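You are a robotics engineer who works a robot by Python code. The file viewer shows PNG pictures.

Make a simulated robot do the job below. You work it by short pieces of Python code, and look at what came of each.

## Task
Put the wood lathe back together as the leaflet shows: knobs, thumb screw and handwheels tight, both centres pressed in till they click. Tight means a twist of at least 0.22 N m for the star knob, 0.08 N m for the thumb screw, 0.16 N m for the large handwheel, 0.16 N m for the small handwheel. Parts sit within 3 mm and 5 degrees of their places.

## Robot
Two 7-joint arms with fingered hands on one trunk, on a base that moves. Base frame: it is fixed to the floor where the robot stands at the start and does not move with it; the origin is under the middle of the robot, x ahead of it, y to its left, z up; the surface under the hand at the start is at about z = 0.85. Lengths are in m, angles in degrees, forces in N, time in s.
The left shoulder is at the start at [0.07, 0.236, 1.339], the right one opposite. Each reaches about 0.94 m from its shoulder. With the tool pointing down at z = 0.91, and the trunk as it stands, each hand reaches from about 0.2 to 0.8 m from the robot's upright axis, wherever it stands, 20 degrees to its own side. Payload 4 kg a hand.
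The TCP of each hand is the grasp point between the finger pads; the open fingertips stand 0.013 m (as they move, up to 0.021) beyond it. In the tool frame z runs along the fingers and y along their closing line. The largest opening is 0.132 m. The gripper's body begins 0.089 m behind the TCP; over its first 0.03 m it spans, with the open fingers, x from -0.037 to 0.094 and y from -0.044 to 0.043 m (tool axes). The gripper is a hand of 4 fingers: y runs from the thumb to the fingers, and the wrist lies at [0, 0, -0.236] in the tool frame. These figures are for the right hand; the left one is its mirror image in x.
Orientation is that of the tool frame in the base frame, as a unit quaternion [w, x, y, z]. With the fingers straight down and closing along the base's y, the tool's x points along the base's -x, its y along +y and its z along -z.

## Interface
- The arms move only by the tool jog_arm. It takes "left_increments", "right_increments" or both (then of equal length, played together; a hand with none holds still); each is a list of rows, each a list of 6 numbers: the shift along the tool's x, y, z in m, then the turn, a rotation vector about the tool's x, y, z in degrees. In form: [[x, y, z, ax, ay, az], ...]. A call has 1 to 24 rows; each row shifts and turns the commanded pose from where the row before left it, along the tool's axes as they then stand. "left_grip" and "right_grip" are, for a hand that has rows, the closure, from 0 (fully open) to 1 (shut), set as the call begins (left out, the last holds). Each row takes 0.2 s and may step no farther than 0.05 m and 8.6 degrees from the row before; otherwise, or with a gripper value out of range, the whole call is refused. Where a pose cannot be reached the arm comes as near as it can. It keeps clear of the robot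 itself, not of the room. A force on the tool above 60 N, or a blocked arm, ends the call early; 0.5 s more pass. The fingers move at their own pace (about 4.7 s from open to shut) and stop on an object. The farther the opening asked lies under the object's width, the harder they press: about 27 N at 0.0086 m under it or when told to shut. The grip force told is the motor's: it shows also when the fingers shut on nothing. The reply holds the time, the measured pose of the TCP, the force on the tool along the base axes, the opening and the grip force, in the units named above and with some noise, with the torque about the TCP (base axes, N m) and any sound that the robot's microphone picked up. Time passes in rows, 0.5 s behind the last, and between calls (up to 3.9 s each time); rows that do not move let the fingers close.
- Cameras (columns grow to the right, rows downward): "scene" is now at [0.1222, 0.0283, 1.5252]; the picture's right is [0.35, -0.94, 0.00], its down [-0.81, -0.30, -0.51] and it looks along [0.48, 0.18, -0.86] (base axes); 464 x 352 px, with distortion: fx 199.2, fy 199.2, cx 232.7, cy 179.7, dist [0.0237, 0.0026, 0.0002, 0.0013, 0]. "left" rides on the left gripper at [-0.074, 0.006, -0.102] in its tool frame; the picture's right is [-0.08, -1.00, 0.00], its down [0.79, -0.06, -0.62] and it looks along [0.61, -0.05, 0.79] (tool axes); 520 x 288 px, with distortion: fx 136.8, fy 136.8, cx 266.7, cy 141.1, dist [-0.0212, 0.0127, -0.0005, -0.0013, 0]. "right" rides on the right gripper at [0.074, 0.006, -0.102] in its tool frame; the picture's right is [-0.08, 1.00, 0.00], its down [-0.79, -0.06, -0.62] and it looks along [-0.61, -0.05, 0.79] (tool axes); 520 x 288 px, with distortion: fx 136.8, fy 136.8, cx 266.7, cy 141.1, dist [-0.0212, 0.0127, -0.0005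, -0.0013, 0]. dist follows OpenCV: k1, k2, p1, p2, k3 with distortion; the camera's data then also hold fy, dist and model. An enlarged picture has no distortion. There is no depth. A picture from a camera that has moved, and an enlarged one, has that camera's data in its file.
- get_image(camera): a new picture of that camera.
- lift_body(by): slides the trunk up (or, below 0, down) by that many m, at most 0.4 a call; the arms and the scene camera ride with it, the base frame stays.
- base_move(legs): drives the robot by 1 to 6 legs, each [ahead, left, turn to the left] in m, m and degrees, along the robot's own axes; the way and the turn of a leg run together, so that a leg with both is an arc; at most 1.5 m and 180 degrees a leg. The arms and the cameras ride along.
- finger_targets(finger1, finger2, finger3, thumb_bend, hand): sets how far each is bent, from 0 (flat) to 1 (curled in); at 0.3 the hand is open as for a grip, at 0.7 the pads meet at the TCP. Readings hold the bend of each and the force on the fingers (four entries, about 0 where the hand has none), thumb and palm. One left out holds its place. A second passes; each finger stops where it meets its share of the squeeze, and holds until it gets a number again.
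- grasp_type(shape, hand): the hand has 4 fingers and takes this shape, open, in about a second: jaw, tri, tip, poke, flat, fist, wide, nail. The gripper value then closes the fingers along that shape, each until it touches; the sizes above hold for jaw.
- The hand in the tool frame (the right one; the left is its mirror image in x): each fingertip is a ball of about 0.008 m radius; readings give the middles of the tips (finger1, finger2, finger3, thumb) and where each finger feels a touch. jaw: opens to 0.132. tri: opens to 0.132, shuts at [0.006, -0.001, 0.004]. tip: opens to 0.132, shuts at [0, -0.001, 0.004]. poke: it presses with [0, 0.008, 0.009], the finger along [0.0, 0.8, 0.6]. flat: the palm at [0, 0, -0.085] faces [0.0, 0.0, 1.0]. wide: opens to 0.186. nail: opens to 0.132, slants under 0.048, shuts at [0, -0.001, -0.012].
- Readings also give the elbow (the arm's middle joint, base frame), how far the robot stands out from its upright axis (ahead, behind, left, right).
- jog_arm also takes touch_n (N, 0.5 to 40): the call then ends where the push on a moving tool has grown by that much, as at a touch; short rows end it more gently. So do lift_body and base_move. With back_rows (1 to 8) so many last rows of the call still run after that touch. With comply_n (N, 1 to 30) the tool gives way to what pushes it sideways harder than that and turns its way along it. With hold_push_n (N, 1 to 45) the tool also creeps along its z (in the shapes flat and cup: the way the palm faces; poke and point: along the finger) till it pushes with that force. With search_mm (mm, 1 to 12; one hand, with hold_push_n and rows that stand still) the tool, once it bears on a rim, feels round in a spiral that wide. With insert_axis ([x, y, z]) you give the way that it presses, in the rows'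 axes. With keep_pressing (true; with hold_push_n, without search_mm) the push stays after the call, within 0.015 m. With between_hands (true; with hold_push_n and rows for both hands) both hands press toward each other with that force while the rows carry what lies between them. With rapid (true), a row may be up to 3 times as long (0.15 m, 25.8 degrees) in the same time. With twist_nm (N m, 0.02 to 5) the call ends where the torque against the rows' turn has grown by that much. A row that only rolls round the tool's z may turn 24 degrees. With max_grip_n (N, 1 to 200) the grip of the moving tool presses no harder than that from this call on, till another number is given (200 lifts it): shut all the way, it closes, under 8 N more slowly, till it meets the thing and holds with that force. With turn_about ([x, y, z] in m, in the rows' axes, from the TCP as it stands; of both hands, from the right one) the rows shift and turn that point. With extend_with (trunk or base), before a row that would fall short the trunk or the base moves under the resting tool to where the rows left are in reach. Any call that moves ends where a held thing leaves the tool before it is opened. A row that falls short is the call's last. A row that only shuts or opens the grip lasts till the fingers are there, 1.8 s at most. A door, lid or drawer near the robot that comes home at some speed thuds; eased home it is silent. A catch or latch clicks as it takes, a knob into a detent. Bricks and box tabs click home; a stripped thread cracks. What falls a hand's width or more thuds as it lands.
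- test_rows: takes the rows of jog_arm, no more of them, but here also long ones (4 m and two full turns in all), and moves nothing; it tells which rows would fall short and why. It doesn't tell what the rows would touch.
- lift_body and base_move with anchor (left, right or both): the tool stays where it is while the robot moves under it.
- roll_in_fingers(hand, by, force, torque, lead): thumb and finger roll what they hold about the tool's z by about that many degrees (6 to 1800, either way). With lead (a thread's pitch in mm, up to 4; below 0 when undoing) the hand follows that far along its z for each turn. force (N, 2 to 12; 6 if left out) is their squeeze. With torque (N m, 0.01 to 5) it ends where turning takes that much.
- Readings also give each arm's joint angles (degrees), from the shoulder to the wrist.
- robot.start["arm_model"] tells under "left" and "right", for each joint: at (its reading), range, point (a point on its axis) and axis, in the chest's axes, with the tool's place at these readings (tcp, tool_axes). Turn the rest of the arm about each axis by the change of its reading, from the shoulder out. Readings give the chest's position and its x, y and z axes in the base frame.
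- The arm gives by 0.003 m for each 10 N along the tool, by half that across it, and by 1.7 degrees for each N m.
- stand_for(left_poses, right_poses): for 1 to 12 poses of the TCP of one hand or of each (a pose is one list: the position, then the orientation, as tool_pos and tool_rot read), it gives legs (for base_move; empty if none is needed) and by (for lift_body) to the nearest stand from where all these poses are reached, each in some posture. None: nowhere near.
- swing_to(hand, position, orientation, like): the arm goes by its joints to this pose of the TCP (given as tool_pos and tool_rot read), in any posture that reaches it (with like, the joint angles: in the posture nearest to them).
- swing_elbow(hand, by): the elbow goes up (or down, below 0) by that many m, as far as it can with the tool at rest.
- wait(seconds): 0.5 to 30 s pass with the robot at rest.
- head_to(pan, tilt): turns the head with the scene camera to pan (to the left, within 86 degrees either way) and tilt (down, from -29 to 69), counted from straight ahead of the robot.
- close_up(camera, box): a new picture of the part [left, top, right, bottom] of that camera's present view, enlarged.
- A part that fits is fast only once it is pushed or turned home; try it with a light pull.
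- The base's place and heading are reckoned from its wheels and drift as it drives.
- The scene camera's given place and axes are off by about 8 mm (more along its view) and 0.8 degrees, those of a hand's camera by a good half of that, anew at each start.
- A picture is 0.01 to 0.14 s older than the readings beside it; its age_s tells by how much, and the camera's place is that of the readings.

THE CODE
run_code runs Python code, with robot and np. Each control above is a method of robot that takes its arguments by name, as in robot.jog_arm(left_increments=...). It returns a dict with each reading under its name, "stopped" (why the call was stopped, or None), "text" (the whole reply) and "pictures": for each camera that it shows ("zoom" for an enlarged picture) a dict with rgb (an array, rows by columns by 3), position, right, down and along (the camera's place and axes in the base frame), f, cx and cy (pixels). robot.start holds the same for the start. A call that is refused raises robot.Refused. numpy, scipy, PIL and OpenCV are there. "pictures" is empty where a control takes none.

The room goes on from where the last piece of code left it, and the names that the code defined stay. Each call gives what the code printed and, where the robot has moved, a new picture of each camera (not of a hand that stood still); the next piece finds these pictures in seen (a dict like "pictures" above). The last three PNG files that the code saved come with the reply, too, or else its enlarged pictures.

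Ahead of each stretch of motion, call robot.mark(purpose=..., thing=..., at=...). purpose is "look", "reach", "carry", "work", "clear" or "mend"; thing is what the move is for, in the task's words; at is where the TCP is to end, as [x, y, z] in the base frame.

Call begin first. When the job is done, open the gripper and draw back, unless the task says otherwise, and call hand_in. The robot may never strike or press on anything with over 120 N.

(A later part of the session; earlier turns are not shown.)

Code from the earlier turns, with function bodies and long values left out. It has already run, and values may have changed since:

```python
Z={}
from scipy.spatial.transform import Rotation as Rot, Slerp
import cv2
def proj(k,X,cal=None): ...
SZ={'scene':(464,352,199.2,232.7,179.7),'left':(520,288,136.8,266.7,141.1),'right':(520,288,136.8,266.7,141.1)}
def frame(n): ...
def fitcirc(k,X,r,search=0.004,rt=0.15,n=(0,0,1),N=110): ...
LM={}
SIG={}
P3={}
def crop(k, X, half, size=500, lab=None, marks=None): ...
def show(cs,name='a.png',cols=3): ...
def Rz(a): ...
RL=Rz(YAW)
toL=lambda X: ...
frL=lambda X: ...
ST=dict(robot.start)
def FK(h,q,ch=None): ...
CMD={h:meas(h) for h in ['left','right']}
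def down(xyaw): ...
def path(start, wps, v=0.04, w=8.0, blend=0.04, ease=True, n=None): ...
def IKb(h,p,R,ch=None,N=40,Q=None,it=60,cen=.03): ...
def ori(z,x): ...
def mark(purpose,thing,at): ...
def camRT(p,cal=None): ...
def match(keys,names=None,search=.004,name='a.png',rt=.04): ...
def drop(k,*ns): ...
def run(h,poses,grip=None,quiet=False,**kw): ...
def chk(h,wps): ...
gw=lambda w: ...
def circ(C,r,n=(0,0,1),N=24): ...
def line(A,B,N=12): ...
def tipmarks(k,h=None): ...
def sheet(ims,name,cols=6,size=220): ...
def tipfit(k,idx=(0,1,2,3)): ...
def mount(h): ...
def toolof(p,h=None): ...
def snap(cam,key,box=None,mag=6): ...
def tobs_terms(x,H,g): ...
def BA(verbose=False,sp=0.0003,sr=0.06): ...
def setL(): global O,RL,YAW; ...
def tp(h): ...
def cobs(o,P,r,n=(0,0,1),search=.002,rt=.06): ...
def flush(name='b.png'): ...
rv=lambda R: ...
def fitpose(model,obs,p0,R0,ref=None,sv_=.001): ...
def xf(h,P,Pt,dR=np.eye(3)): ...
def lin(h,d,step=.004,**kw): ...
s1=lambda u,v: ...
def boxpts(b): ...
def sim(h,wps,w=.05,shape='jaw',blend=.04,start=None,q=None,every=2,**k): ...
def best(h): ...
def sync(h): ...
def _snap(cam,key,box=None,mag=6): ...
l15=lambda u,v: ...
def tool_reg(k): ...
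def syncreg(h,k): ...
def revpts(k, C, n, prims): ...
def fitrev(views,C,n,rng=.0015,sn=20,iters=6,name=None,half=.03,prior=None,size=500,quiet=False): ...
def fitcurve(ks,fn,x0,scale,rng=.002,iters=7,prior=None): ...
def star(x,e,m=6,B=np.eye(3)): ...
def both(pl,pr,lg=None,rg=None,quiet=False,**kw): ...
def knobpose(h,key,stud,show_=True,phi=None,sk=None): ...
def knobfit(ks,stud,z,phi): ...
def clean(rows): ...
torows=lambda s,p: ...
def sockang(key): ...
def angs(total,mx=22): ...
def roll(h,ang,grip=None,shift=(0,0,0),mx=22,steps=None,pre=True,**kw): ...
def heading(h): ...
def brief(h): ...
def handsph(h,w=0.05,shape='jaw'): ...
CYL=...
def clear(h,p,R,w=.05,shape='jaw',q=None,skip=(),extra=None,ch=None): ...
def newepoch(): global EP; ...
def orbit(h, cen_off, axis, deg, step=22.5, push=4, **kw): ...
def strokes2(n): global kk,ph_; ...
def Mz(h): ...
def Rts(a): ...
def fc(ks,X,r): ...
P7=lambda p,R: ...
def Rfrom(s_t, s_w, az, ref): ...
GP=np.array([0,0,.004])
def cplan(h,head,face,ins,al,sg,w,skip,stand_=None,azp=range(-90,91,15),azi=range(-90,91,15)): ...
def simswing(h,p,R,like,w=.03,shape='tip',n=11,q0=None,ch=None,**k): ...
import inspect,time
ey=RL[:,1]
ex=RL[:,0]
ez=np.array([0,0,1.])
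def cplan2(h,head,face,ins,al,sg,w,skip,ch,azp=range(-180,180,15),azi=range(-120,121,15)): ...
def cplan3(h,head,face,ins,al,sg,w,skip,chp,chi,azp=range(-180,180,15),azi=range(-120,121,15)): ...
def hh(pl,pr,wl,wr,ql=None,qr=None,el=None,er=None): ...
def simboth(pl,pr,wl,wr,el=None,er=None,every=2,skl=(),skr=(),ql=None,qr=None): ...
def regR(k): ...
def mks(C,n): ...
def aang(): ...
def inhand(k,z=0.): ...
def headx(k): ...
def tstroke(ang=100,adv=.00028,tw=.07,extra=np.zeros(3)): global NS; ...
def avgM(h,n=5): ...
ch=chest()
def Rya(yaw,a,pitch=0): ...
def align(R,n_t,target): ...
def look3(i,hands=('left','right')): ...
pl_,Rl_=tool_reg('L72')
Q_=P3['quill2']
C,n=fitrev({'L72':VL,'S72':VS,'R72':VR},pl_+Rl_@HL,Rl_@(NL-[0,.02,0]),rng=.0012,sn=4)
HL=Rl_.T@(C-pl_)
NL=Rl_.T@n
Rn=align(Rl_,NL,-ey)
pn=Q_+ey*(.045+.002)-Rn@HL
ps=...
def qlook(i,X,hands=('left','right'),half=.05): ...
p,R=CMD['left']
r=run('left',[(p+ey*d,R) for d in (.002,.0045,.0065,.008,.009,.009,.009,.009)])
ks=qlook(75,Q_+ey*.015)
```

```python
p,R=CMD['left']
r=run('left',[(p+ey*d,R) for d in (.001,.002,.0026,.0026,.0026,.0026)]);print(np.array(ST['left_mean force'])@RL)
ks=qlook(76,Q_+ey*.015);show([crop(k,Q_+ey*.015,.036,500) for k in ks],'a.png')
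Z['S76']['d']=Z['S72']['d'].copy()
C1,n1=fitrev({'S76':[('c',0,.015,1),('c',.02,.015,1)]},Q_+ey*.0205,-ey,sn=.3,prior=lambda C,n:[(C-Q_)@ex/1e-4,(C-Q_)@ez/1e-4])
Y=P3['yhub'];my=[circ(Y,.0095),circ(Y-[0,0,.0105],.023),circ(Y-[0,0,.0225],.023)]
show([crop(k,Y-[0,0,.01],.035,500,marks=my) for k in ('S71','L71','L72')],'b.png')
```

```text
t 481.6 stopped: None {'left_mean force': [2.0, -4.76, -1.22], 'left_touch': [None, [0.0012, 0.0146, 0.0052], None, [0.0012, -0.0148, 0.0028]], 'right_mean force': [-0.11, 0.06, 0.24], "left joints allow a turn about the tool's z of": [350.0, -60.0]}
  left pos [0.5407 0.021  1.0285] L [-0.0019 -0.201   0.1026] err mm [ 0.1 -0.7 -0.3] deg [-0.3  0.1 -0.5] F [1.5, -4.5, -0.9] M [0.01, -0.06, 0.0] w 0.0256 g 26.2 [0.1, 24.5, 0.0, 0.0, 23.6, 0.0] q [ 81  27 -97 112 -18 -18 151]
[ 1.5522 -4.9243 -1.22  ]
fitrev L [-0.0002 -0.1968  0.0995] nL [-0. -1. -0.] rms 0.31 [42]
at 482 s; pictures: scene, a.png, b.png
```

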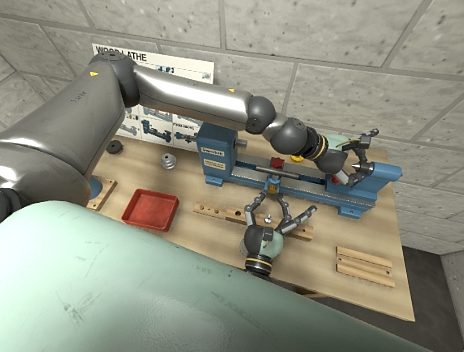

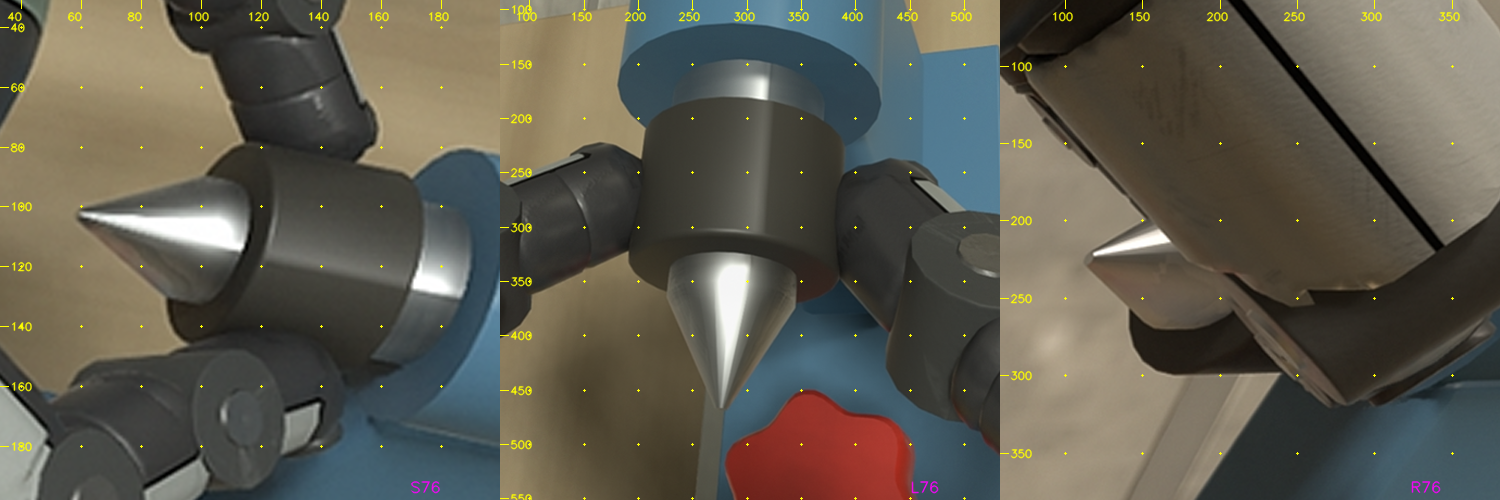

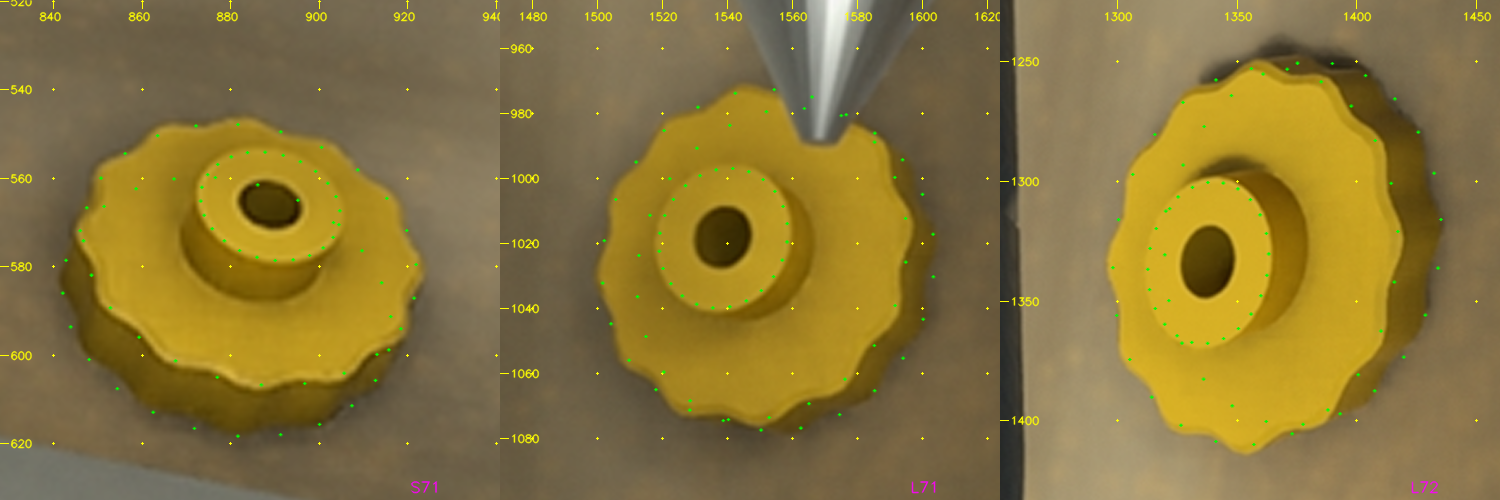

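```python
CYL['livec']=(1,[0,.0995],.015,-.2163,-.1968);CYL['livecone']=(1,[0,.0995],.008,-.1968,-.178)
def Rsw(a): return ori([0,1,0],[0,0,-1])@Rz(a)
def Rlw(a): return ori([0,-1,0],[0,0,1])@Rz(a)
for dx,dy,dz in [(0,0,0),(0,-.05,0),(0,-.1,0),(0,-.15,0),(0,0,-.1),(0,0,.1)]:
    c=(ch[0]+[dx,dy,dz],ch[1]);o=[]
    for y in (-.306,-.335):
        Q,mg,pts=IKb('right',frL([0,y,.0995]),Rsw(0),c);o.append((Q[0].round().astype(int).tolist(),int(mg[0]),pts[0][3].round(2).tolist()))
    print('R',dx,dy,dz,o)
for dx,dy,dz in [(0,0,0),(0,.05,0),(0,.1,0),(0,.2,0)]:
    c=(ch[0]+[dx,dy,dz],ch[1]);o=[]
    for y in (.253,.285):
        Q,mg,pts=IKb('left',frL([0,y,.0995]),Rlw(0),c);o.append((Q[0].round().astype(int).tolist(),int(mg[0]),pts[0][3].round(2).tolist()))
    print('L',dx,dy,dz,o)
print(robot.stand_for(right_poses=[P7(frL([0,y,.0995]),Rsw(0)) for y in (-.306,-.335)],left_poses=[P7(frL([0,y,.0995]),Rlw(0)) for y in (.253,.285)])['text'][:300])
for hd in (155,185,215,245,275):
    p=Y-[0,0,.009];Q,mg,pts=IKb('left',p,down(hd),Q=[ST['left_joint angles']],it=80);print(hd,Q[0].round(),mg.round(),clear('left',p,down(hd),.056,'tip',Q[0]))
```

```text
R 0 0 0 [([67, 65, -96, 73, -2, 87, -30], 28, [0.26, -0.34, 1.2]), ([67, 64, -96, 68, -1, 92, -30], 23, [0.26, -0.34, 1.2])]
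R 0 -0.05 0 [([60, 61, -76, 75, -44, 78, -62], 36, [0.27, -0.37, 1.18]), ([66, 64, -91, 75, -16, 84, -41], 31, [0.26, -0.38, 1.2])]
R 0 -0.1 0 [([55, 60, -72, 82, -35, 71, -51], 44, [0.27, -0.42, 1.16]), ([57, 60, -73, 77, -42, 75, -58], 40, [0.27, -0.42, 1.17])]
R 0 -0.15 0 [([55, 57, -74, 87, -25, 64, -43], 50, [0.28, -0.46, 1.16]), ([53, 58, -69, 83, -35, 68, -51], 47, [0.27, -0.46, 1.15])]
R 0 0 -0.1 [([80, 68, -108, 79, 43, 84, 15], 31, [0.25, -0.35, 1.13]), ([77, 71, -95, 78, -2, 89, -20], 26, [0.23, -0.36, 1.14])]
R 0 0 0.1 [([57, 54, -96, 56, 2, 92, -36], 22, [0.29, -0.3, 1.24]), ([57, 53, -95, 50, 1, 98, -37], 17, [0.29, -0.29, 1.24])]
L 0 0 0 [([19, 72, -35, 92, -38, 69, -54], 46, [0.16, 0.76, 1.16]), ([22, 74, -38, 87, -41, 74, -59], 41, [0.17, 0.76, 1.17])]
L 0 0.05 0 [([15, 68, -31, 98, -36, 61, -51], 46, [0.16, 0.8, 1.14]), ([16, 72, -33, 95, -35, 66, -52], 49, [0.16, 0.81, 1.16])]
L 0 0.1 0 [([14, 63, -27, 102, -38, 52, -51], 41, [0.17, 0.84, 1.11]), ([13, 66, -27, 100, -38, 57, -52], 44, [0.16, 0.85, 1.13])]
L 0 0.2 0 [([15, 49, -25, 108, -45, 36, -51], 36, [0.19, 0.89, 1.05]), ([13, 53, -23, 107, -45, 41, -51], 37, [0.18, 0.9, 1.06])]
legs: [[0.075, 0.0, 0.0]]
by: 0.0
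155 [  48.  -19.   -5.   48.  -47. -102.  130.] [4.] [('table', (0, 64)), ('head', (10, 76)), ('rest', (10, 76))]
185 [  43.  -18.  -16.   57.   -9. -103.  128.] [5.] [('rest', (-8, 77)), ('table', (0, 64)), ('post', (17, 78))]
215 [  44.  -18.  -24.   55.   22. -103.  133.] [5.] [('rest', (-5, 77)), ('table', (0, 64)), ('bed', (10, 44))]
245 [  47.  -19.  -28.   50.   42. -102.  146.] [4.] [('bed', (-9, 46)), ('table', (0, 64)), ('rest', (3, 77))]
275 [  91.  -15. -129.   39.  -64.   31.  -24.] [8.] [('bed', (-9, 16)), ('table', (0, 64)), ('bj', (29, 19))]
at 482 s; pictures: scene
```

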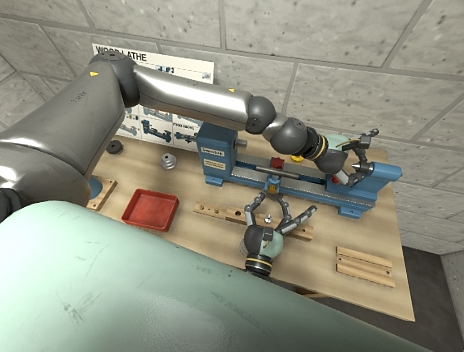

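```python
def rect(k,C,a,b,half,N=300):
    g=np.linspace(-half,half,N);P=C+g[None,:,None]*a+g[:,None,None]*b;uv=proj(k,P.reshape(-1,3)).reshape(N,N,2).astype(np.float32);return cv2.remap(Z[k]['rgb'],uv[...,0],uv[...,1],cv2.INTER_CUBIC)
def lobes(k,C,a,b,r=.0225,m=12):
    th=np.linspace(0,2*np.pi,360,endpoint=False);P=C+r*(np.cos(th)[:,None]*a+np.sin(th)[:,None]*b);uv=proj(k,P).astype(np.float32)[None];v=cv2.remap(Z[k]['rgb'],uv[...,0],uv[...,1],cv2.INTER_CUBIC)[0].astype(float);s=v[:,0]-v[:,2]
    c=(s*np.exp(1j*m*th)).mean();return (np.degrees(np.angle(c))/m)%(360/m),abs(c)
for k in ('S71','L71','L72'): print(k,lobes(k,Y-[0,0,.011],np.array([1.,0,0]),np.array([0,1.,0])))
HDY=195
sync('left');sync('right');p,R=CMD['left'];pY=Y-[0,0,.009]
WL=[(p-R[:,2]*.035+ez*.01,R),(frL([.08,-.13,.14]),Slerp([0,1],Rot.from_matrix([R,down(HDY)]))(.65).as_matrix()),(pY+[0,0,.13],down(HDY)),(pY+[0,0,.04],down(HDY))]
chk('left',WL+[(pY,down(HDY))])
al=22;s_s=np.array([-np.sin(np.radians(al)),0,np.cos(np.radians(al))]);hs=P3['spur']-[0,0,.0075]
Rsp=Rfrom(s_s,[0,0,-1],25,-ex);psp=hs-Rsp@GP
WR=[(frL([-.13,-.04,.075]),Rya(20,-75)),(frL([-.14,-.08,.075]),Rya(50,-140)),(frL([-.15,-.09,.072]),Rya(85,-178,10)),(frL([-.15,-.06,.06]),Rya(90,-180,55)),(psp+[0,0,.045],Rsp)]
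chk('right',WR+[(psp,Rsp)])
pl=path(CMD['left'],WL,.035,7,.03);pr=path(CMD['right'],WR,.045,8.3,.03)
print(len(pl),len(pr));ql,qr=simboth(pl,pr,.056,.031,every=3);print(ql.round(),qr.round())
```

```text
S71 (np.float64(12.347703650882819), np.float64(8.79938527245207))
L71 (np.float64(12.822788485567905), np.float64(9.824326827604235))
L72 (np.float64(12.575471676155635), np.float64(12.13542330376538))
left hand would fall short: row 2, 3, 4, 5 (row 2: joint 5, 7 at its end (1 is at the shoulder); short by 0.062 m and 50.0 degrees; another posture of the arm reaches the last pose; with extend_with the robot looks for a place from which the rows are in reach)
every row is in reach
23 41
0 [-0.004 -0.189  0.114] 22 ('livec', (14, 64)) | [-0.122 -0.004  0.045] 20 ('tscrewhead', (14, 64)) hh 68
3 [ 0.005 -0.167  0.13 ] 8 ('livec', (18, 64)) | [-0.125 -0.017  0.056] 15 ('tscrewhead', (17, 64)) hh 55
6 [ 0.032 -0.153  0.134] -59 ('head', (11, 89)) | [-0.128 -0.03   0.066] 10 ('tscrewhead', (21, 64)) hh 69
9 [ 0.055 -0.142  0.137] -200 ('head', (21, 89)) | [-0.131 -0.043  0.072] 5 ('tscrewhead', (31, 64)) hh 90
12 [ 0.081 -0.126  0.132] 3 ('livecone', (57, 64)) | [-0.134 -0.056  0.075] 6 ('tscrewhead', (46, 64)) hh 15
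15 [ 0.103 -0.106  0.11 ] -19 ('rest', (44, 76)) | [-0.138 -0.07   0.075] 6 ('rest', (57, 64)) hh 58
18 [ 0.13  -0.079  0.069] -23 ('head', (36, 75)) | [-0.142 -0.08   0.074] 8 ('rest', (58, 64)) hh 91
21 [ 0.135 -0.074 -0.012] 5 ('rest', (17, 76)) | [-0.146 -0.086  0.073] 14 ('rack', (56, 11)) hh 107
24 [ 0.135 -0.074 -0.022] 5 ('rest', (13, 77)) | [-0.149 -0.084  0.07 ] 16 ('rest', (53, 64)) hh 98
27 [ 0.135 -0.074 -0.022] 5 ('rest', (13, 77)) | [-0.15  -0.072  0.065] 8 ('rest', (46, 68)) hh 93
30 [ 0.135 -0.074 -0.022] 5 ('rest', (13, 77)) | [-0.15  -0.058  0.057] 7 ('rest', (24, 70)) hh 65
33 [ 0.135 -0.074 -0.022] 5 ('rest', (13, 77)) | [-0.151 -0.042  0.045] 8 ('rest', (23, 70)) hh 36
36 [ 0.135 -0.074 -0.022] 5 ('rest', (13, 77)) | [-0.151 -0.026  0.033] 10 ('tscrewhead', (20, 68)) hh 15
39 [ 0.135 -0.074 -0.022] 5 ('rest', (13, 77)) | [-0.152 -0.011  0.021] 10 ('spur', (24, 64)) hh -1
40 [ 0.135 -0.074 -0.022] 5 ('rest', (13, 77)) | [-0.152 -0.009  0.02 ] 8 ('spur', (23, 34)) hh -3
[  46.  -18.  -25.   59.   22. -108.  114.] [ 121.  -14. -115.  130.  -67.   -4.  -21.]
at 482 s; pictures: scene
```

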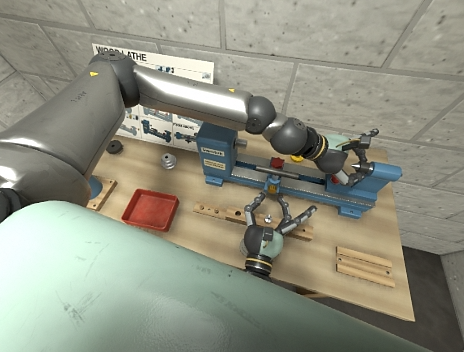

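```python
for hd in (147.5,177.5,207.5):
    Q,mg,pts=IKb('left',pY,down(hd),Q=[[91,-15,-129,39,-64,31,-24+275-hd]],it=80);print(hd,Q[0].round(),mg.round(),pts[0][3].round(2),clear('left',pY,down(hd),.056,'tip',Q[0]))
HDY=177.5
def jR(h,q0,q1,t): return FK(h,np.array(q0)+(np.array(q1)-np.array(q0))*t)[:2]
q0=np.array(ST['left_joint angles']);q1=IKb('left',pY+[0,0,.13],down(HDY),Q=[[91,-15,-129,39,-64,31,70]],it=80)[0][0]
for t in (0,.25,.5,.75,1): a,b=jR('left',q0,q1,t);print(t,toL(a).round(3),(b[:,2]@RL).round(2),(b[:,1]@RL).round(2))
p,R=CMD['left']
WL=[(p-R[:,2]*.035+ez*.012,R),(frL([.06,-.15,.15]),jR('left',q0,q1,.3)[1]),(frL([.11,-.11,.13]),jR('left',q0,q1,.65)[1]),(pY+[0,0,.13],down(HDY)),(pY+[0,0,.04],down(HDY))]
chk('left',WL+[(pY,down(HDY))])
pl=path(CMD['left'],WL,.035,7,.03)
print(len(pl),len(pr));ql,qr=simboth(pl,pr,.056,.031,every=3);print(ql.round(),qr.round())
```

```text
147.5 [ 55. -18.  -4.  36. -67. -97. 141.] [5.] [0.39 0.32 1.11] [('table', (0, 64)), ('head', (9, 76)), ('spindle', (20, 77))]
177.5 [  43.  -19.  -14.   56.  -17. -103.  127.] [4.] [0.35 0.32 1.05] [('rest', (-6, 77)), ('table', (0, 64)), ('post', (19, 77))]
207.5 [  91.  -15. -129.   39.  -64.   31.  -91.] [8.] [0.43 0.32 1.26] [('table', (0, 64)), ('bed', (20, 44)), ('bj', (37, 49))]
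0 [-0.005 -0.203  0.103] [ 0.22 -0.86 -0.47] [0.93 0.03 0.38]
0.25 [ 0.196 -0.209  0.175] [ 0.57 -0.66 -0.5 ] [0.81 0.36 0.46]
0.5 [ 0.301 -0.168  0.22 ] [ 0.7 -0.4 -0.6] [0.68 0.64 0.36]
0.75 [ 0.291 -0.129  0.183] [ 0.54 -0.19 -0.82] [0.57 0.8  0.19]
1 [ 0.166 -0.115  0.1  ] [ 0.14 -0.04 -0.99] [0.54 0.84 0.04]
left hand would fall short: row 3, 4, 5, 6 (row 3: joint 5, 7 at its end (1 is at the shoulder); short by 0.041 m and 20.0 degrees; another posture of the arm reaches the last pose; with extend_with the robot looks for a place from which the rows are in reach)
22 41
0 [-0.004 -0.189  0.115] 22 ('livec', (14, 64)) | [-0.122 -0.004  0.045] 20 ('tscrewhead', (14, 64)) hh 68
3 [ 0.029 -0.16   0.142] 15 ('livecone', (8, 64)) | [-0.125 -0.017  0.056] 15 ('tscrewhead', (17, 64)) hh 67
6 [ 0.07  -0.141  0.145] 8 ('head', (23, 76)) | [-0.128 -0.03   0.066] 10 ('tscrewhead', (21, 64)) hh 73
9 [ 0.099 -0.118  0.133] 12 ('head', (50, 78)) | [-0.131 -0.043  0.072] 5 ('tscrewhead', (31, 64)) hh 45
12 [ 0.117 -0.1    0.112] 9 ('rest', (40, 77)) | [-0.134 -0.056  0.075] 6 ('tscrewhead', (46, 64)) hh 40
15 [ 0.127 -0.085  0.086] 0 ('head', (34, 76)) | [-0.138 -0.07   0.075] 6 ('rest', (57, 64)) hh 68
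18 [ 0.135 -0.074  0.046] -10 ('head', (36, 75)) | [-0.142 -0.08   0.074] 8 ('rest', (58, 64)) hh 90
21 [ 0.135 -0.074 -0.022] 5 ('rest', (13, 77)) | [-0.146 -0.086  0.073] 14 ('rack', (56, 11)) hh 105
24 [ 0.135 -0.074 -0.022] 5 ('rest', (13, 77)) | [-0.149 -0.084  0.07 ] 16 ('rest', (53, 64)) hh 98
27 [ 0.135 -0.074 -0.022] 5 ('rest', (13, 77)) | [-0.15  -0.072  0.065] 8 ('rest', (46, 68)) hh 94
30 [ 0.135 -0.074 -0.022] 5 ('rest', (13, 77)) | [-0.15  -0.058  0.057] 7 ('rest', (24, 70)) hh 65
33 [ 0.135 -0.074 -0.022] 5 ('rest', (13, 77)) | [-0.151 -0.042  0.045] 8 ('rest', (23, 70)) hh 36
36 [ 0.135 -0.074 -0.022] 5 ('rest', (13, 77)) | [-0.151 -0.026  0.033] 10 ('tscrewhead', (20, 68)) hh 15
39 [ 0.135 -0.074 -0.022] 5 ('rest', (13, 77)) | [-0.152 -0.011  0.021] 10 ('spur', (24, 64)) hh -1
40 [ 0.135 -0.074 -0.022] 5 ('rest', (13, 77)) | [-0.152 -0.009  0.02 ] 8 ('spur', (23, 34)) hh -3
[  46.  -18.  -25.   59.   21. -108.   97.] [ 121.  -14. -115.  130.  -67.   -4.  -21.]
at 482 s; pictures: scene
```

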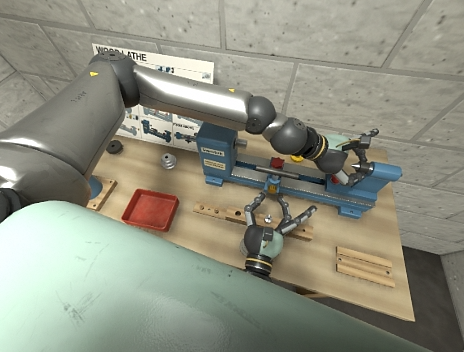

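```python
HDY=57.6
SL=lambda A,B,t:Slerp([0,1],Rot.from_matrix([A,B]))(t).as_matrix()
p,R=CMD['left']
WL=[(p-R[:,2]*.035+ez*.02,R),(frL([.08,-.135,.15]),SL(R,down(HDY),.5)),(pY+[0,0,.13],down(HDY)),(pY+[0,0,.04],down(HDY))]
chk('left',WL+[(pY,down(HDY))])
pl=path(CMD['left'],WL,.035,7,.03)
print(len(pl),len(pr));ql,qr=simboth(pl,pr[:24],.056,.031,every=2);print(ql.round(),qr.round())
Q,mg,pts=IKb('left',pY,down(HDY),Q=[ql],it=30);print(Q.round(),mg,clear('left',pY,down(HDY),.056,'tip',Q[0]))
```

```text
every row is in reach
15 41
0 [-0.004 -0.191  0.116] 22 ('livec', (14, 64)) | [-0.122 -0.004  0.045] 20 ('tscrewhead', (14, 64)) hh 69
2 [ 0.01  -0.165  0.141] 19 ('livecone', (20, 64)) | [-0.124 -0.012  0.052] 17 ('tscrewhead', (16, 64)) hh 71
4 [ 0.048 -0.148  0.146] 22 ('livecone', (34, 64)) | [-0.126 -0.021  0.059] 14 ('tscrewhead', (18, 64)) hh 101
6 [ 0.082 -0.13   0.141] 23 ('livecone', (67, 64)) | [-0.128 -0.03   0.066] 10 ('tscrewhead', (21, 64)) hh 129
8 [ 0.105 -0.107  0.113] 23 ('wall', (60, 44)) | [-0.13  -0.039  0.07 ] 6 ('tscrewhead', (27, 64)) hh 149
10 [ 0.127 -0.082  0.077] 15 ('wall', (40, 44)) | [-0.132 -0.047  0.073] 5 ('tscrewhead', (36, 64)) hh 186
12 [ 0.135 -0.074  0.023] 10 ('wall', (34, 44)) | [-0.134 -0.056  0.075] 6 ('tscrewhead', (46, 64)) hh 189
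14 [ 0.135 -0.074 -0.022] 9 ('wall', (34, 44)) | [-0.137 -0.066  0.075] 6 ('rack', (55, 70)) hh 175
16 [ 0.135 -0.074 -0.022] 9 ('wall', (34, 44)) | [-0.139 -0.074  0.075] 6 ('rest', (58, 64)) hh 188
18 [ 0.135 -0.074 -0.022] 9 ('wall', (34, 44)) | [-0.142 -0.08   0.074] 8 ('rest', (58, 64)) hh 194
20 [ 0.135 -0.074 -0.022] 9 ('wall', (34, 44)) | [-0.145 -0.085  0.074] 12 ('rest', (57, 64)) hh 183
22 [ 0.135 -0.074 -0.022] 9 ('wall', (34, 44)) | [-0.147 -0.086  0.072] 15 ('rest', (55, 64)) hh 171
23 [ 0.135 -0.074 -0.022] 9 ('wall', (34, 44)) | [-0.148 -0.086  0.071] 17 ('rest', (54, 64)) hh 166
[  97.  -14. -128.   44.  -65.   32.  120.] [ 22.  74. -57. 127. -16.  32. -41.]
[[  91.  -15. -129.   38.  -64.   30.  118.]] [7.5934] [('table', (0, 64)), ('bed', (33, 70)), ('wall', (34, 44))]
at 482 s; pictures: scene
```

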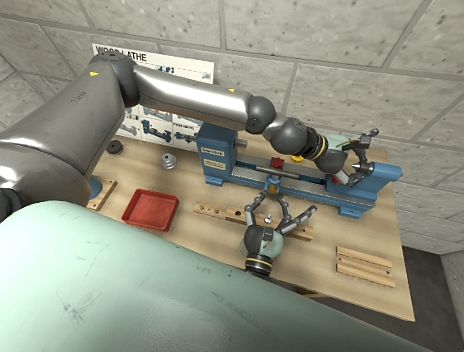

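```python
p,R=CMD['left']
mark('clear','live centre',WL[0][0])
run('left',[(p,R)],grip=gw(.056),quiet=True)
pr1=path(CMD['right'],WR[:3],.045,8.5,.03);print(len(pr1))
pl=path(CMD['left'],WL,.035,7,.03,n=20)
prall=path(CMD['right'],WR,.045,8.3,.03)
mark('reach','spur centre',psp)
both(pl,prall[:24])
snap('left','L77');Z['L77']['sp']=.0006;Z['L77']['sr']=.12;match(['L77'],['yhub','scrE','nose'],name='b.png')
snap('scene','S77',[300,130,420,230])
show([crop('L77',Y-[0,0,.01],.05,700,marks=my+tipmarks('L77')),crop('S77',Q_,.06,700)],'a.png')
```

```text
25
t 490.2 stopped: None {"left joints allow a turn about the tool's z of": [310.0, -70.0], "right joints allow a turn about the tool's z of": [210.0, -130.0]}
  left pos [0.6637 0.1634 0.9016] L [ 0.1337 -0.0705 -0.0243] err mm [-1.3  3.3 -2.2] deg [ 0.3 -0.1  0.3] F [0.7, -0.6, 0.4] M [-0.02, 0.0, -0.01] w 0.0555 g 0.2 [0.0, 0.0, 0.0, 0.0, 0.0, 0.1] q [  98  -12 -127   48  -64   31  123]
  right pos [0.3842 0.1248 0.9963] L [-0.1481 -0.0832  0.0704] err mm [ 0.1  2.4 -0.9] deg [-0.1  0.   0.1] F [0.5, 0.1, -0.4] M [0.0, 0.04, 0.01] w 0.0319 g 0.0 [0.0, 0.0, 0.1, 0.0, 0.1, 0.0] q [ 24  75 -60 128 -15  31 -40]
at 490 s; pictures: scene, right, left, b.png, a.png
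```

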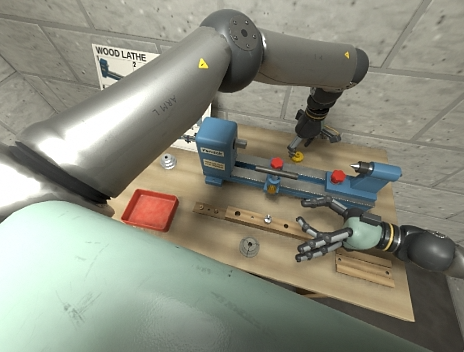

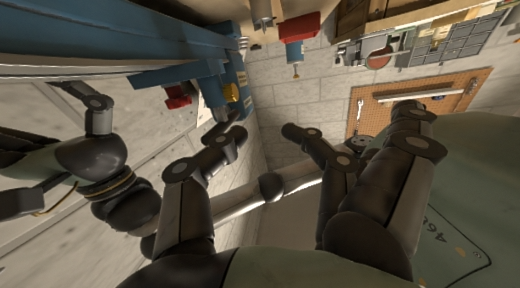

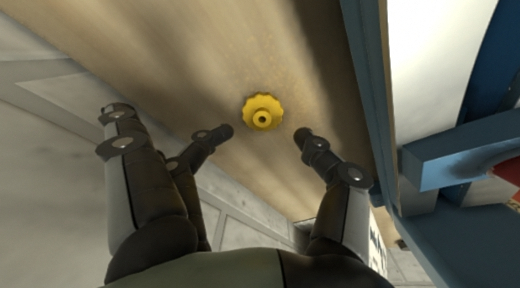

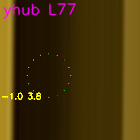

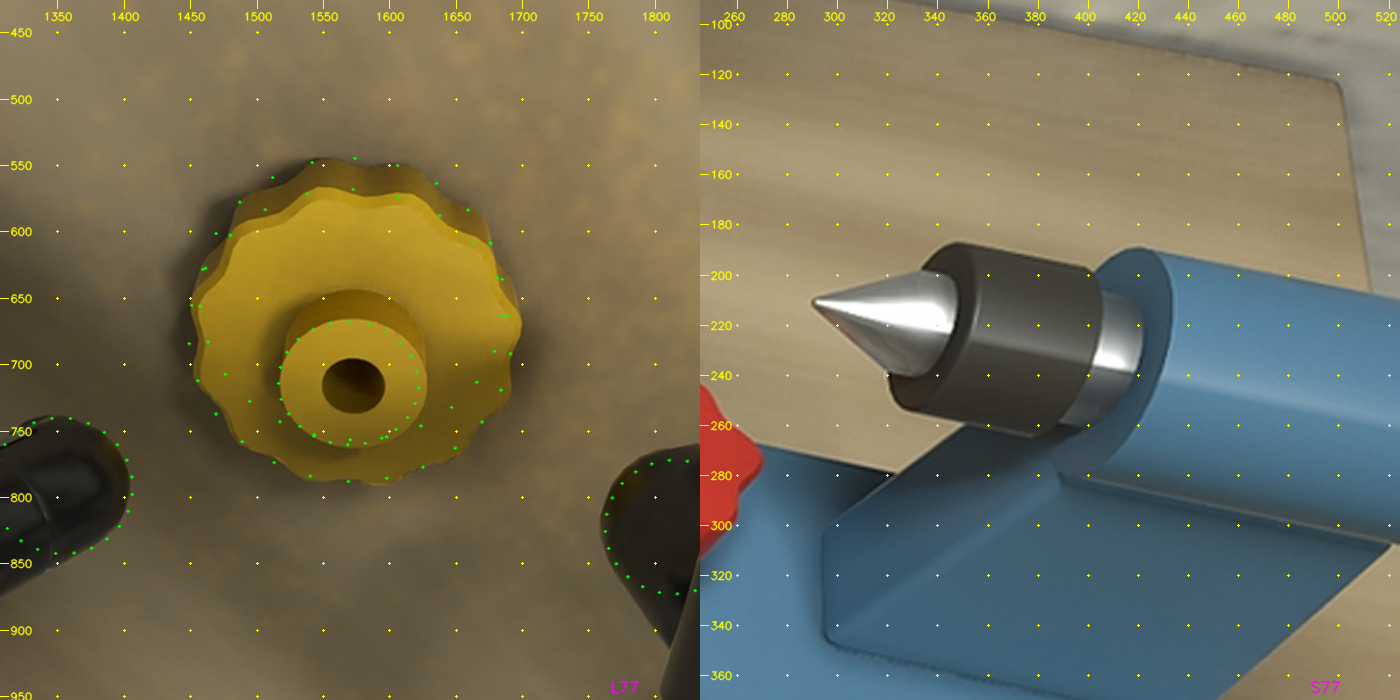

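```python
LM['yhub']['L77']=np.array([1572.5,716.]);SIG['yhub','L77']=.8;BA(['yhub']);Y=P3['yhub'];pY=Y-[0,0,.009]
syncreg('left','L77');sync('right')
pr=path(CMD['right'],WR[3:],.045,8.3,.03);print(len(pr))
pl=path(CMD['left'],[(pY+[0,0,.006],down(HDY))],n=10)
ql,qr=simboth(pl,pr,.056,.031,every=3)
both(pl,pr)
ks=look3(78);match(['R78'],['spur','crack','scrD','scrC','scrA','hole'],name='b.png')
show([crop('L78',Y-[0,0,.01],.05,700,marks=my+tipmarks('L78')),crop('R78',P3['spur'],.04,700,marks=[circ(P3['spur'],.0101),circ(P3['spur']-[0,0,.02],.0101)])],'a.png')
```

```text
scene [5.2 2.2 2.4] [ 0.31 -0.36  0.09] +- [0.3 0.4 0.3] [0.04 0.03 0.03]
left [ 2.9 -0.9  0.6] [-0.17 -0.26  0.34] +- [0.1 0.2 0.2] [0.03 0.03 0.03]
right [2.1 0.9 1.7] [ 0.17  0.03 -0.12] +- [0.1 0.2 0.2] [0.04 0.03 0.03]
ET {0: array([ 0.85,  2.03, -0.07]), 1: array([ 0.05, -0.33, -0.03])}
yhub [0.6649 0.1602 0.8728] L [ 0.1347 -0.0739 -0.0531] [0.2 0.2 0.3] {'S63': 0.3, 'L71': 0.1, 'S71': 0.2, 'L72': 0.0, 'L77': 0.1}
cost 310 832 {'S71': (0.07, 0.01), 'S72': (0.12, 0.011), 'L72': (0.87, 0.109), 'R72': (1.7, 0.153), 'L77': (0.42, 0.044)}
18
0 [ 0.134 -0.071 -0.025] 10 ('wall', (35, 44)) | [-0.149 -0.081  0.07 ] 15 ('rest', (52, 64)) hh 165
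3 [ 0.134 -0.072 -0.036] 9 ('table', (26, 34)) | [-0.149 -0.07   0.065] 8 ('rest', (46, 68)) hh 164
6 [ 0.134 -0.073 -0.048] 8 ('table', (15, 64)) | [-0.15  -0.059  0.058] 6 ('rest', (28, 70)) hh 142
9 [ 0.135 -0.074 -0.056] 8 ('table', (6, 64)) | [-0.15  -0.045  0.048] 8 ('rest', (21, 70)) hh 104
12 [ 0.135 -0.074 -0.056] 8 ('table', (6, 64)) | [-0.151 -0.03   0.036] 9 ('tscrewhead', (19, 68)) hh 78
15 [ 0.135 -0.074 -0.056] 8 ('table', (6, 64)) | [-0.151 -0.015  0.024] 12 ('spur', (27, 64)) hh 63
17 [ 0.135 -0.074 -0.056] 8 ('table', (6, 64)) | [-0.152 -0.009  0.02 ] 8 ('spur', (23, 34)) hh 70
t 495.0 stopped: None {"left joints allow a turn about the tool's z of": [310.0, -90.0], "right joints allow a turn about the tool's z of": [190.0, -150.0]}
  left pos [0.6633 0.161  0.8701] L [ 0.1331 -0.0729 -0.0558] err mm [-1.6  0.8  0.3] deg [-0.  -0.2 -0.1] F [-0.2, -0.2, -0.4] M [-0.03, 0.01, -0.02] w 0.0555 g 0.1 [0.1, 0.0, 0.0, 0.0, 0.1, 0.0] q [  94  -14 -129   44  -62   30  122]
  right pos [0.3726 0.1988 0.9467] L [-0.1528 -0.0084  0.0208] err mm [-1.3  0.6  1.3] deg [ 0.1 -0.2 -0.2] F [0.2, 0.3, -0.9] M [-0.01, 0.01, -0.03] w 0.0319 g 0.0 [0.0, 0.1, 0.0, 0.0, 0.0, 0.1] q [ 117  -13 -112  131  -73   -5  -20]
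at 495 s; pictures: scene, right, left, b.png, a.png
```

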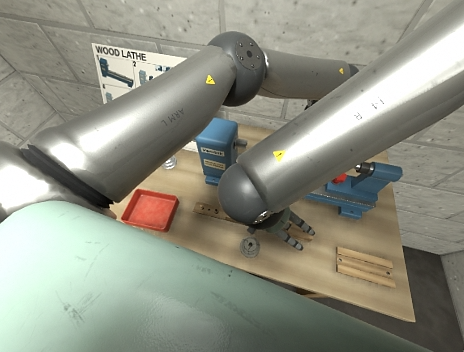

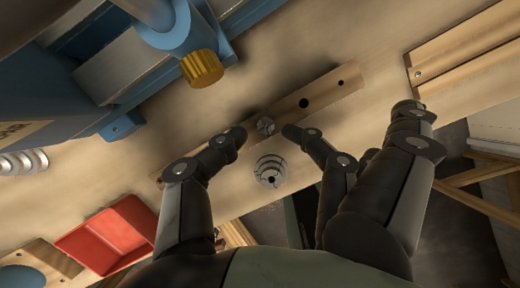

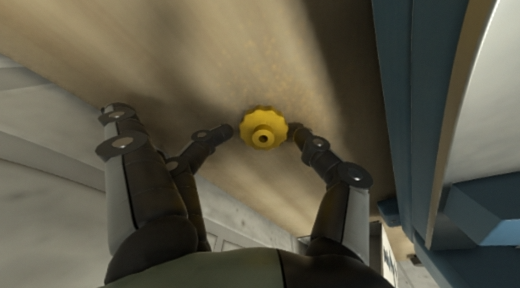

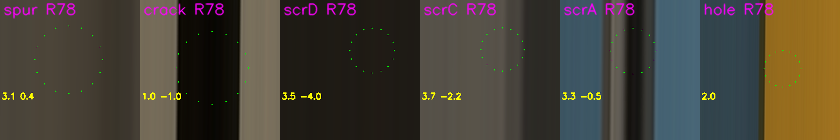

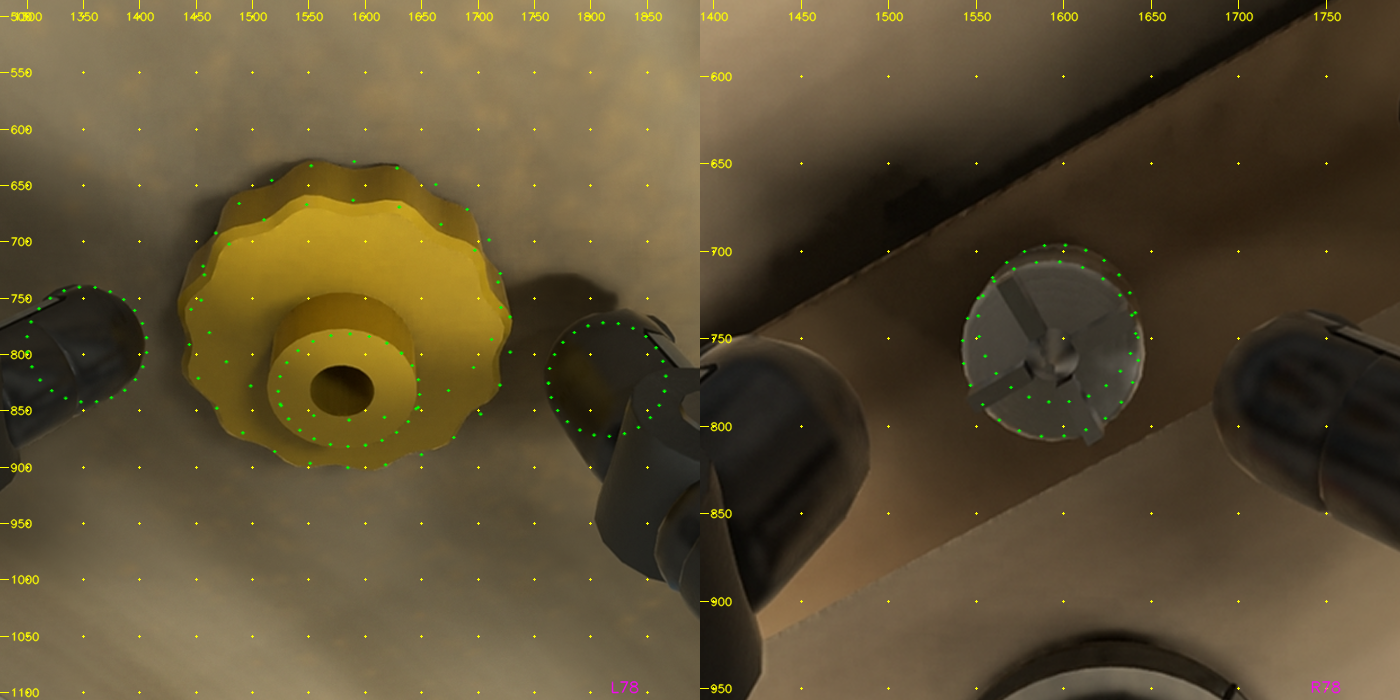

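```python
drop('R78','spur','crack','scrD','scrC','scrA','hole')
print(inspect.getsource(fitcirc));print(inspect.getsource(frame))
import linecache
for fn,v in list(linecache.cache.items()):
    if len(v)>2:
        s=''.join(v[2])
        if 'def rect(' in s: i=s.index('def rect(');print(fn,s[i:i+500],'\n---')
```

```text
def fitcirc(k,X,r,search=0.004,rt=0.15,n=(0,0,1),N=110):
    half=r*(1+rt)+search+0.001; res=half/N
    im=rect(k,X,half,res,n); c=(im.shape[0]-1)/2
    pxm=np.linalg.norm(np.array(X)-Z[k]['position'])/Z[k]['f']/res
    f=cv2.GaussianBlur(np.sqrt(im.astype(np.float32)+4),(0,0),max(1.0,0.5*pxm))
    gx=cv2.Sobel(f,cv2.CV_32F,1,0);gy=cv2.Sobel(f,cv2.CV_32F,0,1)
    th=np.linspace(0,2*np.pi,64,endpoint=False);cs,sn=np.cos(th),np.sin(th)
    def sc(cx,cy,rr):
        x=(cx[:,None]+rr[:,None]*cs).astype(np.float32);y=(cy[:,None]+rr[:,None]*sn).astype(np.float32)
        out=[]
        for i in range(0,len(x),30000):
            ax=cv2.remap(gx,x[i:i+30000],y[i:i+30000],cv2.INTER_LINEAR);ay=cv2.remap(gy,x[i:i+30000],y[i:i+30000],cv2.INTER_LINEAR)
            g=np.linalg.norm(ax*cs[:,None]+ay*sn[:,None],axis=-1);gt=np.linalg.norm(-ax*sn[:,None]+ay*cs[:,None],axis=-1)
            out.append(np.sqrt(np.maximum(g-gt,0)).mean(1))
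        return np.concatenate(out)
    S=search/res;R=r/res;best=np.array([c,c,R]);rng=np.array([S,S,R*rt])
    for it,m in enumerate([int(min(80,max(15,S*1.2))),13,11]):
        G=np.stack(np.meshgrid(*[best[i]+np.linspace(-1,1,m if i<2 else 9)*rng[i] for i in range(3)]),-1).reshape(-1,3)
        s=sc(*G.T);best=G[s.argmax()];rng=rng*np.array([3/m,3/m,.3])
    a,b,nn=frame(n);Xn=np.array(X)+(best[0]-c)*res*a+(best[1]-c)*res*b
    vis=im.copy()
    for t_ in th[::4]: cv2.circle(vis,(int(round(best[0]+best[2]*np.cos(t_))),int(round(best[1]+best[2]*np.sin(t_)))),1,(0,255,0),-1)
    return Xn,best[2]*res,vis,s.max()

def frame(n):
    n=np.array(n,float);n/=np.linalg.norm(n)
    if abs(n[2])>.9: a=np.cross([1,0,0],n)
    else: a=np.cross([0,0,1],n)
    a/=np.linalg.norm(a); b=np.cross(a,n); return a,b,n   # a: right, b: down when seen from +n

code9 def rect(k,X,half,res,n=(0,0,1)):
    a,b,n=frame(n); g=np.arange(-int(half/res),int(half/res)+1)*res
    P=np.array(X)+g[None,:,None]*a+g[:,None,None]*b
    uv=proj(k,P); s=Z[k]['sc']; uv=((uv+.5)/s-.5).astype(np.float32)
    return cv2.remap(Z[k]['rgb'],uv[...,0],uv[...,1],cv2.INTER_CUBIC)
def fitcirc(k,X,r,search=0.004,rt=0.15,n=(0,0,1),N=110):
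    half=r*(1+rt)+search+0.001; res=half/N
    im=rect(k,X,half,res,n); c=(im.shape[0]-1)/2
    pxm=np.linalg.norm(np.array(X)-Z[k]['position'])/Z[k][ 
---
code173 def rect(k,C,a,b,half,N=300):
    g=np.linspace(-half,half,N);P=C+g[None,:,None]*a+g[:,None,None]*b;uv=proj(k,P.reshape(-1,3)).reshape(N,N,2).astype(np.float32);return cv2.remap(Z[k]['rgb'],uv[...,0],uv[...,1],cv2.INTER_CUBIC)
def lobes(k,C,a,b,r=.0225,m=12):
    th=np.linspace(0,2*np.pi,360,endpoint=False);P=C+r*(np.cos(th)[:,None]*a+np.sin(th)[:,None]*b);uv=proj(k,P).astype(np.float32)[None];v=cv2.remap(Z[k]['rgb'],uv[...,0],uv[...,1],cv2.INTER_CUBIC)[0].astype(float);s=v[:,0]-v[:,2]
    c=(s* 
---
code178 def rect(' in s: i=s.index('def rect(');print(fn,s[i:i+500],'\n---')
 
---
at 495 s; pictures: none, as the robot has not moved
```

```python
def rect(k,X,half,res,n=(0,0,1)):
    a,b,n=frame(n); g=np.arange(-int(half/res),int(half/res)+1)*res
    P=np.array(X)+g[None,:,None]*a+g[:,None,None]*b
    uv=proj(k,P); s=Z[k]['sc']; uv=((uv+.5)/s-.5).astype(np.float32)
    return cv2.remap(Z[k]['rgb'],uv[...,0],uv[...,1],cv2.INTER_CUBIC)
match(['R78'],['spur','crack','scrA','pulley'],name='b.png');match(['L78'],['yhub'],name='c.png');BA(['spur','yhub'])
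syncreg('left','L78');syncreg('right','R78');hs=P3['spur']-[0,0,.0075];psp=hs-Rsp@GP;Y=P3['yhub'];pY=Y-[0,0,.0088]
both(path(CMD['left'],[(pY,down(HDY))],n=5),path(CMD['right'],[(psp,Rsp)],n=5))
ks=qlook(79,Y,('left',));snap('right','R79',[150,60,380,260])
for k in ('R79','L79'): Z[k]['sp']=.0006;Z[k]['sr']=.12
match(['L79'],['yhub'],name='c.png');match(['R79'],['spur','crack'],name='b.png');BA()
print(toL(tool_reg('L79')[0]),toL(pY),toL(tool_reg('R79')[0]),toL(psp))
show([crop('L79',Y-[0,0,.01],.05,700,marks=my+tipmarks('L79')),crop('R79',P3['spur'],.04,700,marks=tipmarks('R79')+[circ(P3['spur'],.0101),circ(P3['spur']-[0,0,.02],.0101)])],'a.png')
```

```text
scene [5.2 2.2 2.4] [ 0.32 -0.35  0.1 ] +- [0.3 0.4 0.3] [0.04 0.03 0.03]
left [ 3.  -0.9  0.6] [-0.17 -0.26  0.34] +- [0.1 0.2 0.2] [0.03 0.03 0.03]
right [2.1 0.9 1.7] [ 0.17  0.03 -0.12] +- [0.1 0.2 0.2] [0.04 0.03 0.03]
ET {0: array([ 0.87,  2.02, -0.07]), 1: array([ 0.06, -0.35, -0.03])}
yhub [0.665  0.1601 0.8728] L [ 0.1347 -0.0739 -0.0531] [0.2 0.2 0.3] {'L71': 0.1, 'S71': 0.2, 'L72': 0.0, 'L77': 0.2, 'L78': 0.2}
spur [0.3753 0.1977 0.9042] L [-0.1502 -0.0097 -0.0217] [0.1 0.1 0.2] {'L58': 0.2, 'R70': 0.3, 'S72': 0.6, 'R72': 0.4, 'R78': 0.4}
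cost 313 840 {'L72': (0.86, 0.11), 'R72': (1.73, 0.152), 'L77': (0.5, 0.052), 'L78': (0.73, 0.063), 'R78': (0.4, 0.034)}
t 496.7 stopped: None {'left_touch': [None, [0.0003, 0.0379, 0.0143], None, None], "left joints allow a turn about the tool's z of": [310.0, -70.0], "right joints allow a turn about the tool's z of": [190.0, -110.0]}
  left pos [0.6648 0.1593 0.8648] L [ 0.1345 -0.0747 -0.0611] err mm [-0.2 -0.8  0.8] deg [-0.  -0.2 -0.1] F [-0.6, -0.3, 0.0] M [-0.01, 0.01, -0.03] w 0.0562 g 0.1 [0.0, 0.4, 0.0, 0.1, 0.0, 0.0] q [  93  -15 -130   43  -62   30  122]
  right pos [0.3728 0.1982 0.9013] L [-0.1527 -0.009  -0.0246] err mm [-1.1 -0.   0.9] deg [ 0.  -0.1  0.2] F [-0.5, 0.4, 1.0] M [-0.01, 0.03, 0.01] w 0.0319 g 0.0 [0.1, 0.0, 0.0, 0.0, 0.0, 0.0] q [ 111  -16 -119  128  -71  -12  -21]
scene [5.1 2.2 2.4] [ 0.31 -0.35  0.11] +- [0.3 0.4 0.3] [0.04 0.03 0.03]
left [ 3.  -0.9  0.6] [-0.16 -0.26  0.35] +- [0.1 0.2 0.2] [0.03 0.03 0.03]
right [2.1 0.9 1.7] [ 0.17  0.03 -0.11] +- [0.1 0.2 0.2] [0.04 0.03 0.03]
ET {0: array([ 0.88,  2.02, -0.07]), 1: array([ 0.08, -0.35, -0.03])}
cost 318 846 {'L77': (0.58, 0.06), 'L78': (0.64, 0.056), 'R78': (0.39, 0.03), 'L79': (0.92, 0.077), 'R79': (0.66, 0.085)}
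[ 0.1351 -0.0747 -0.061 ] [ 0.1347 -0.0739 -0.0619] [-0.1511 -0.0093 -0.0252] [-0.1516 -0.0091 -0.0255]
at 497 s; pictures: scene, right, left, c.png, b.png, a.png
```

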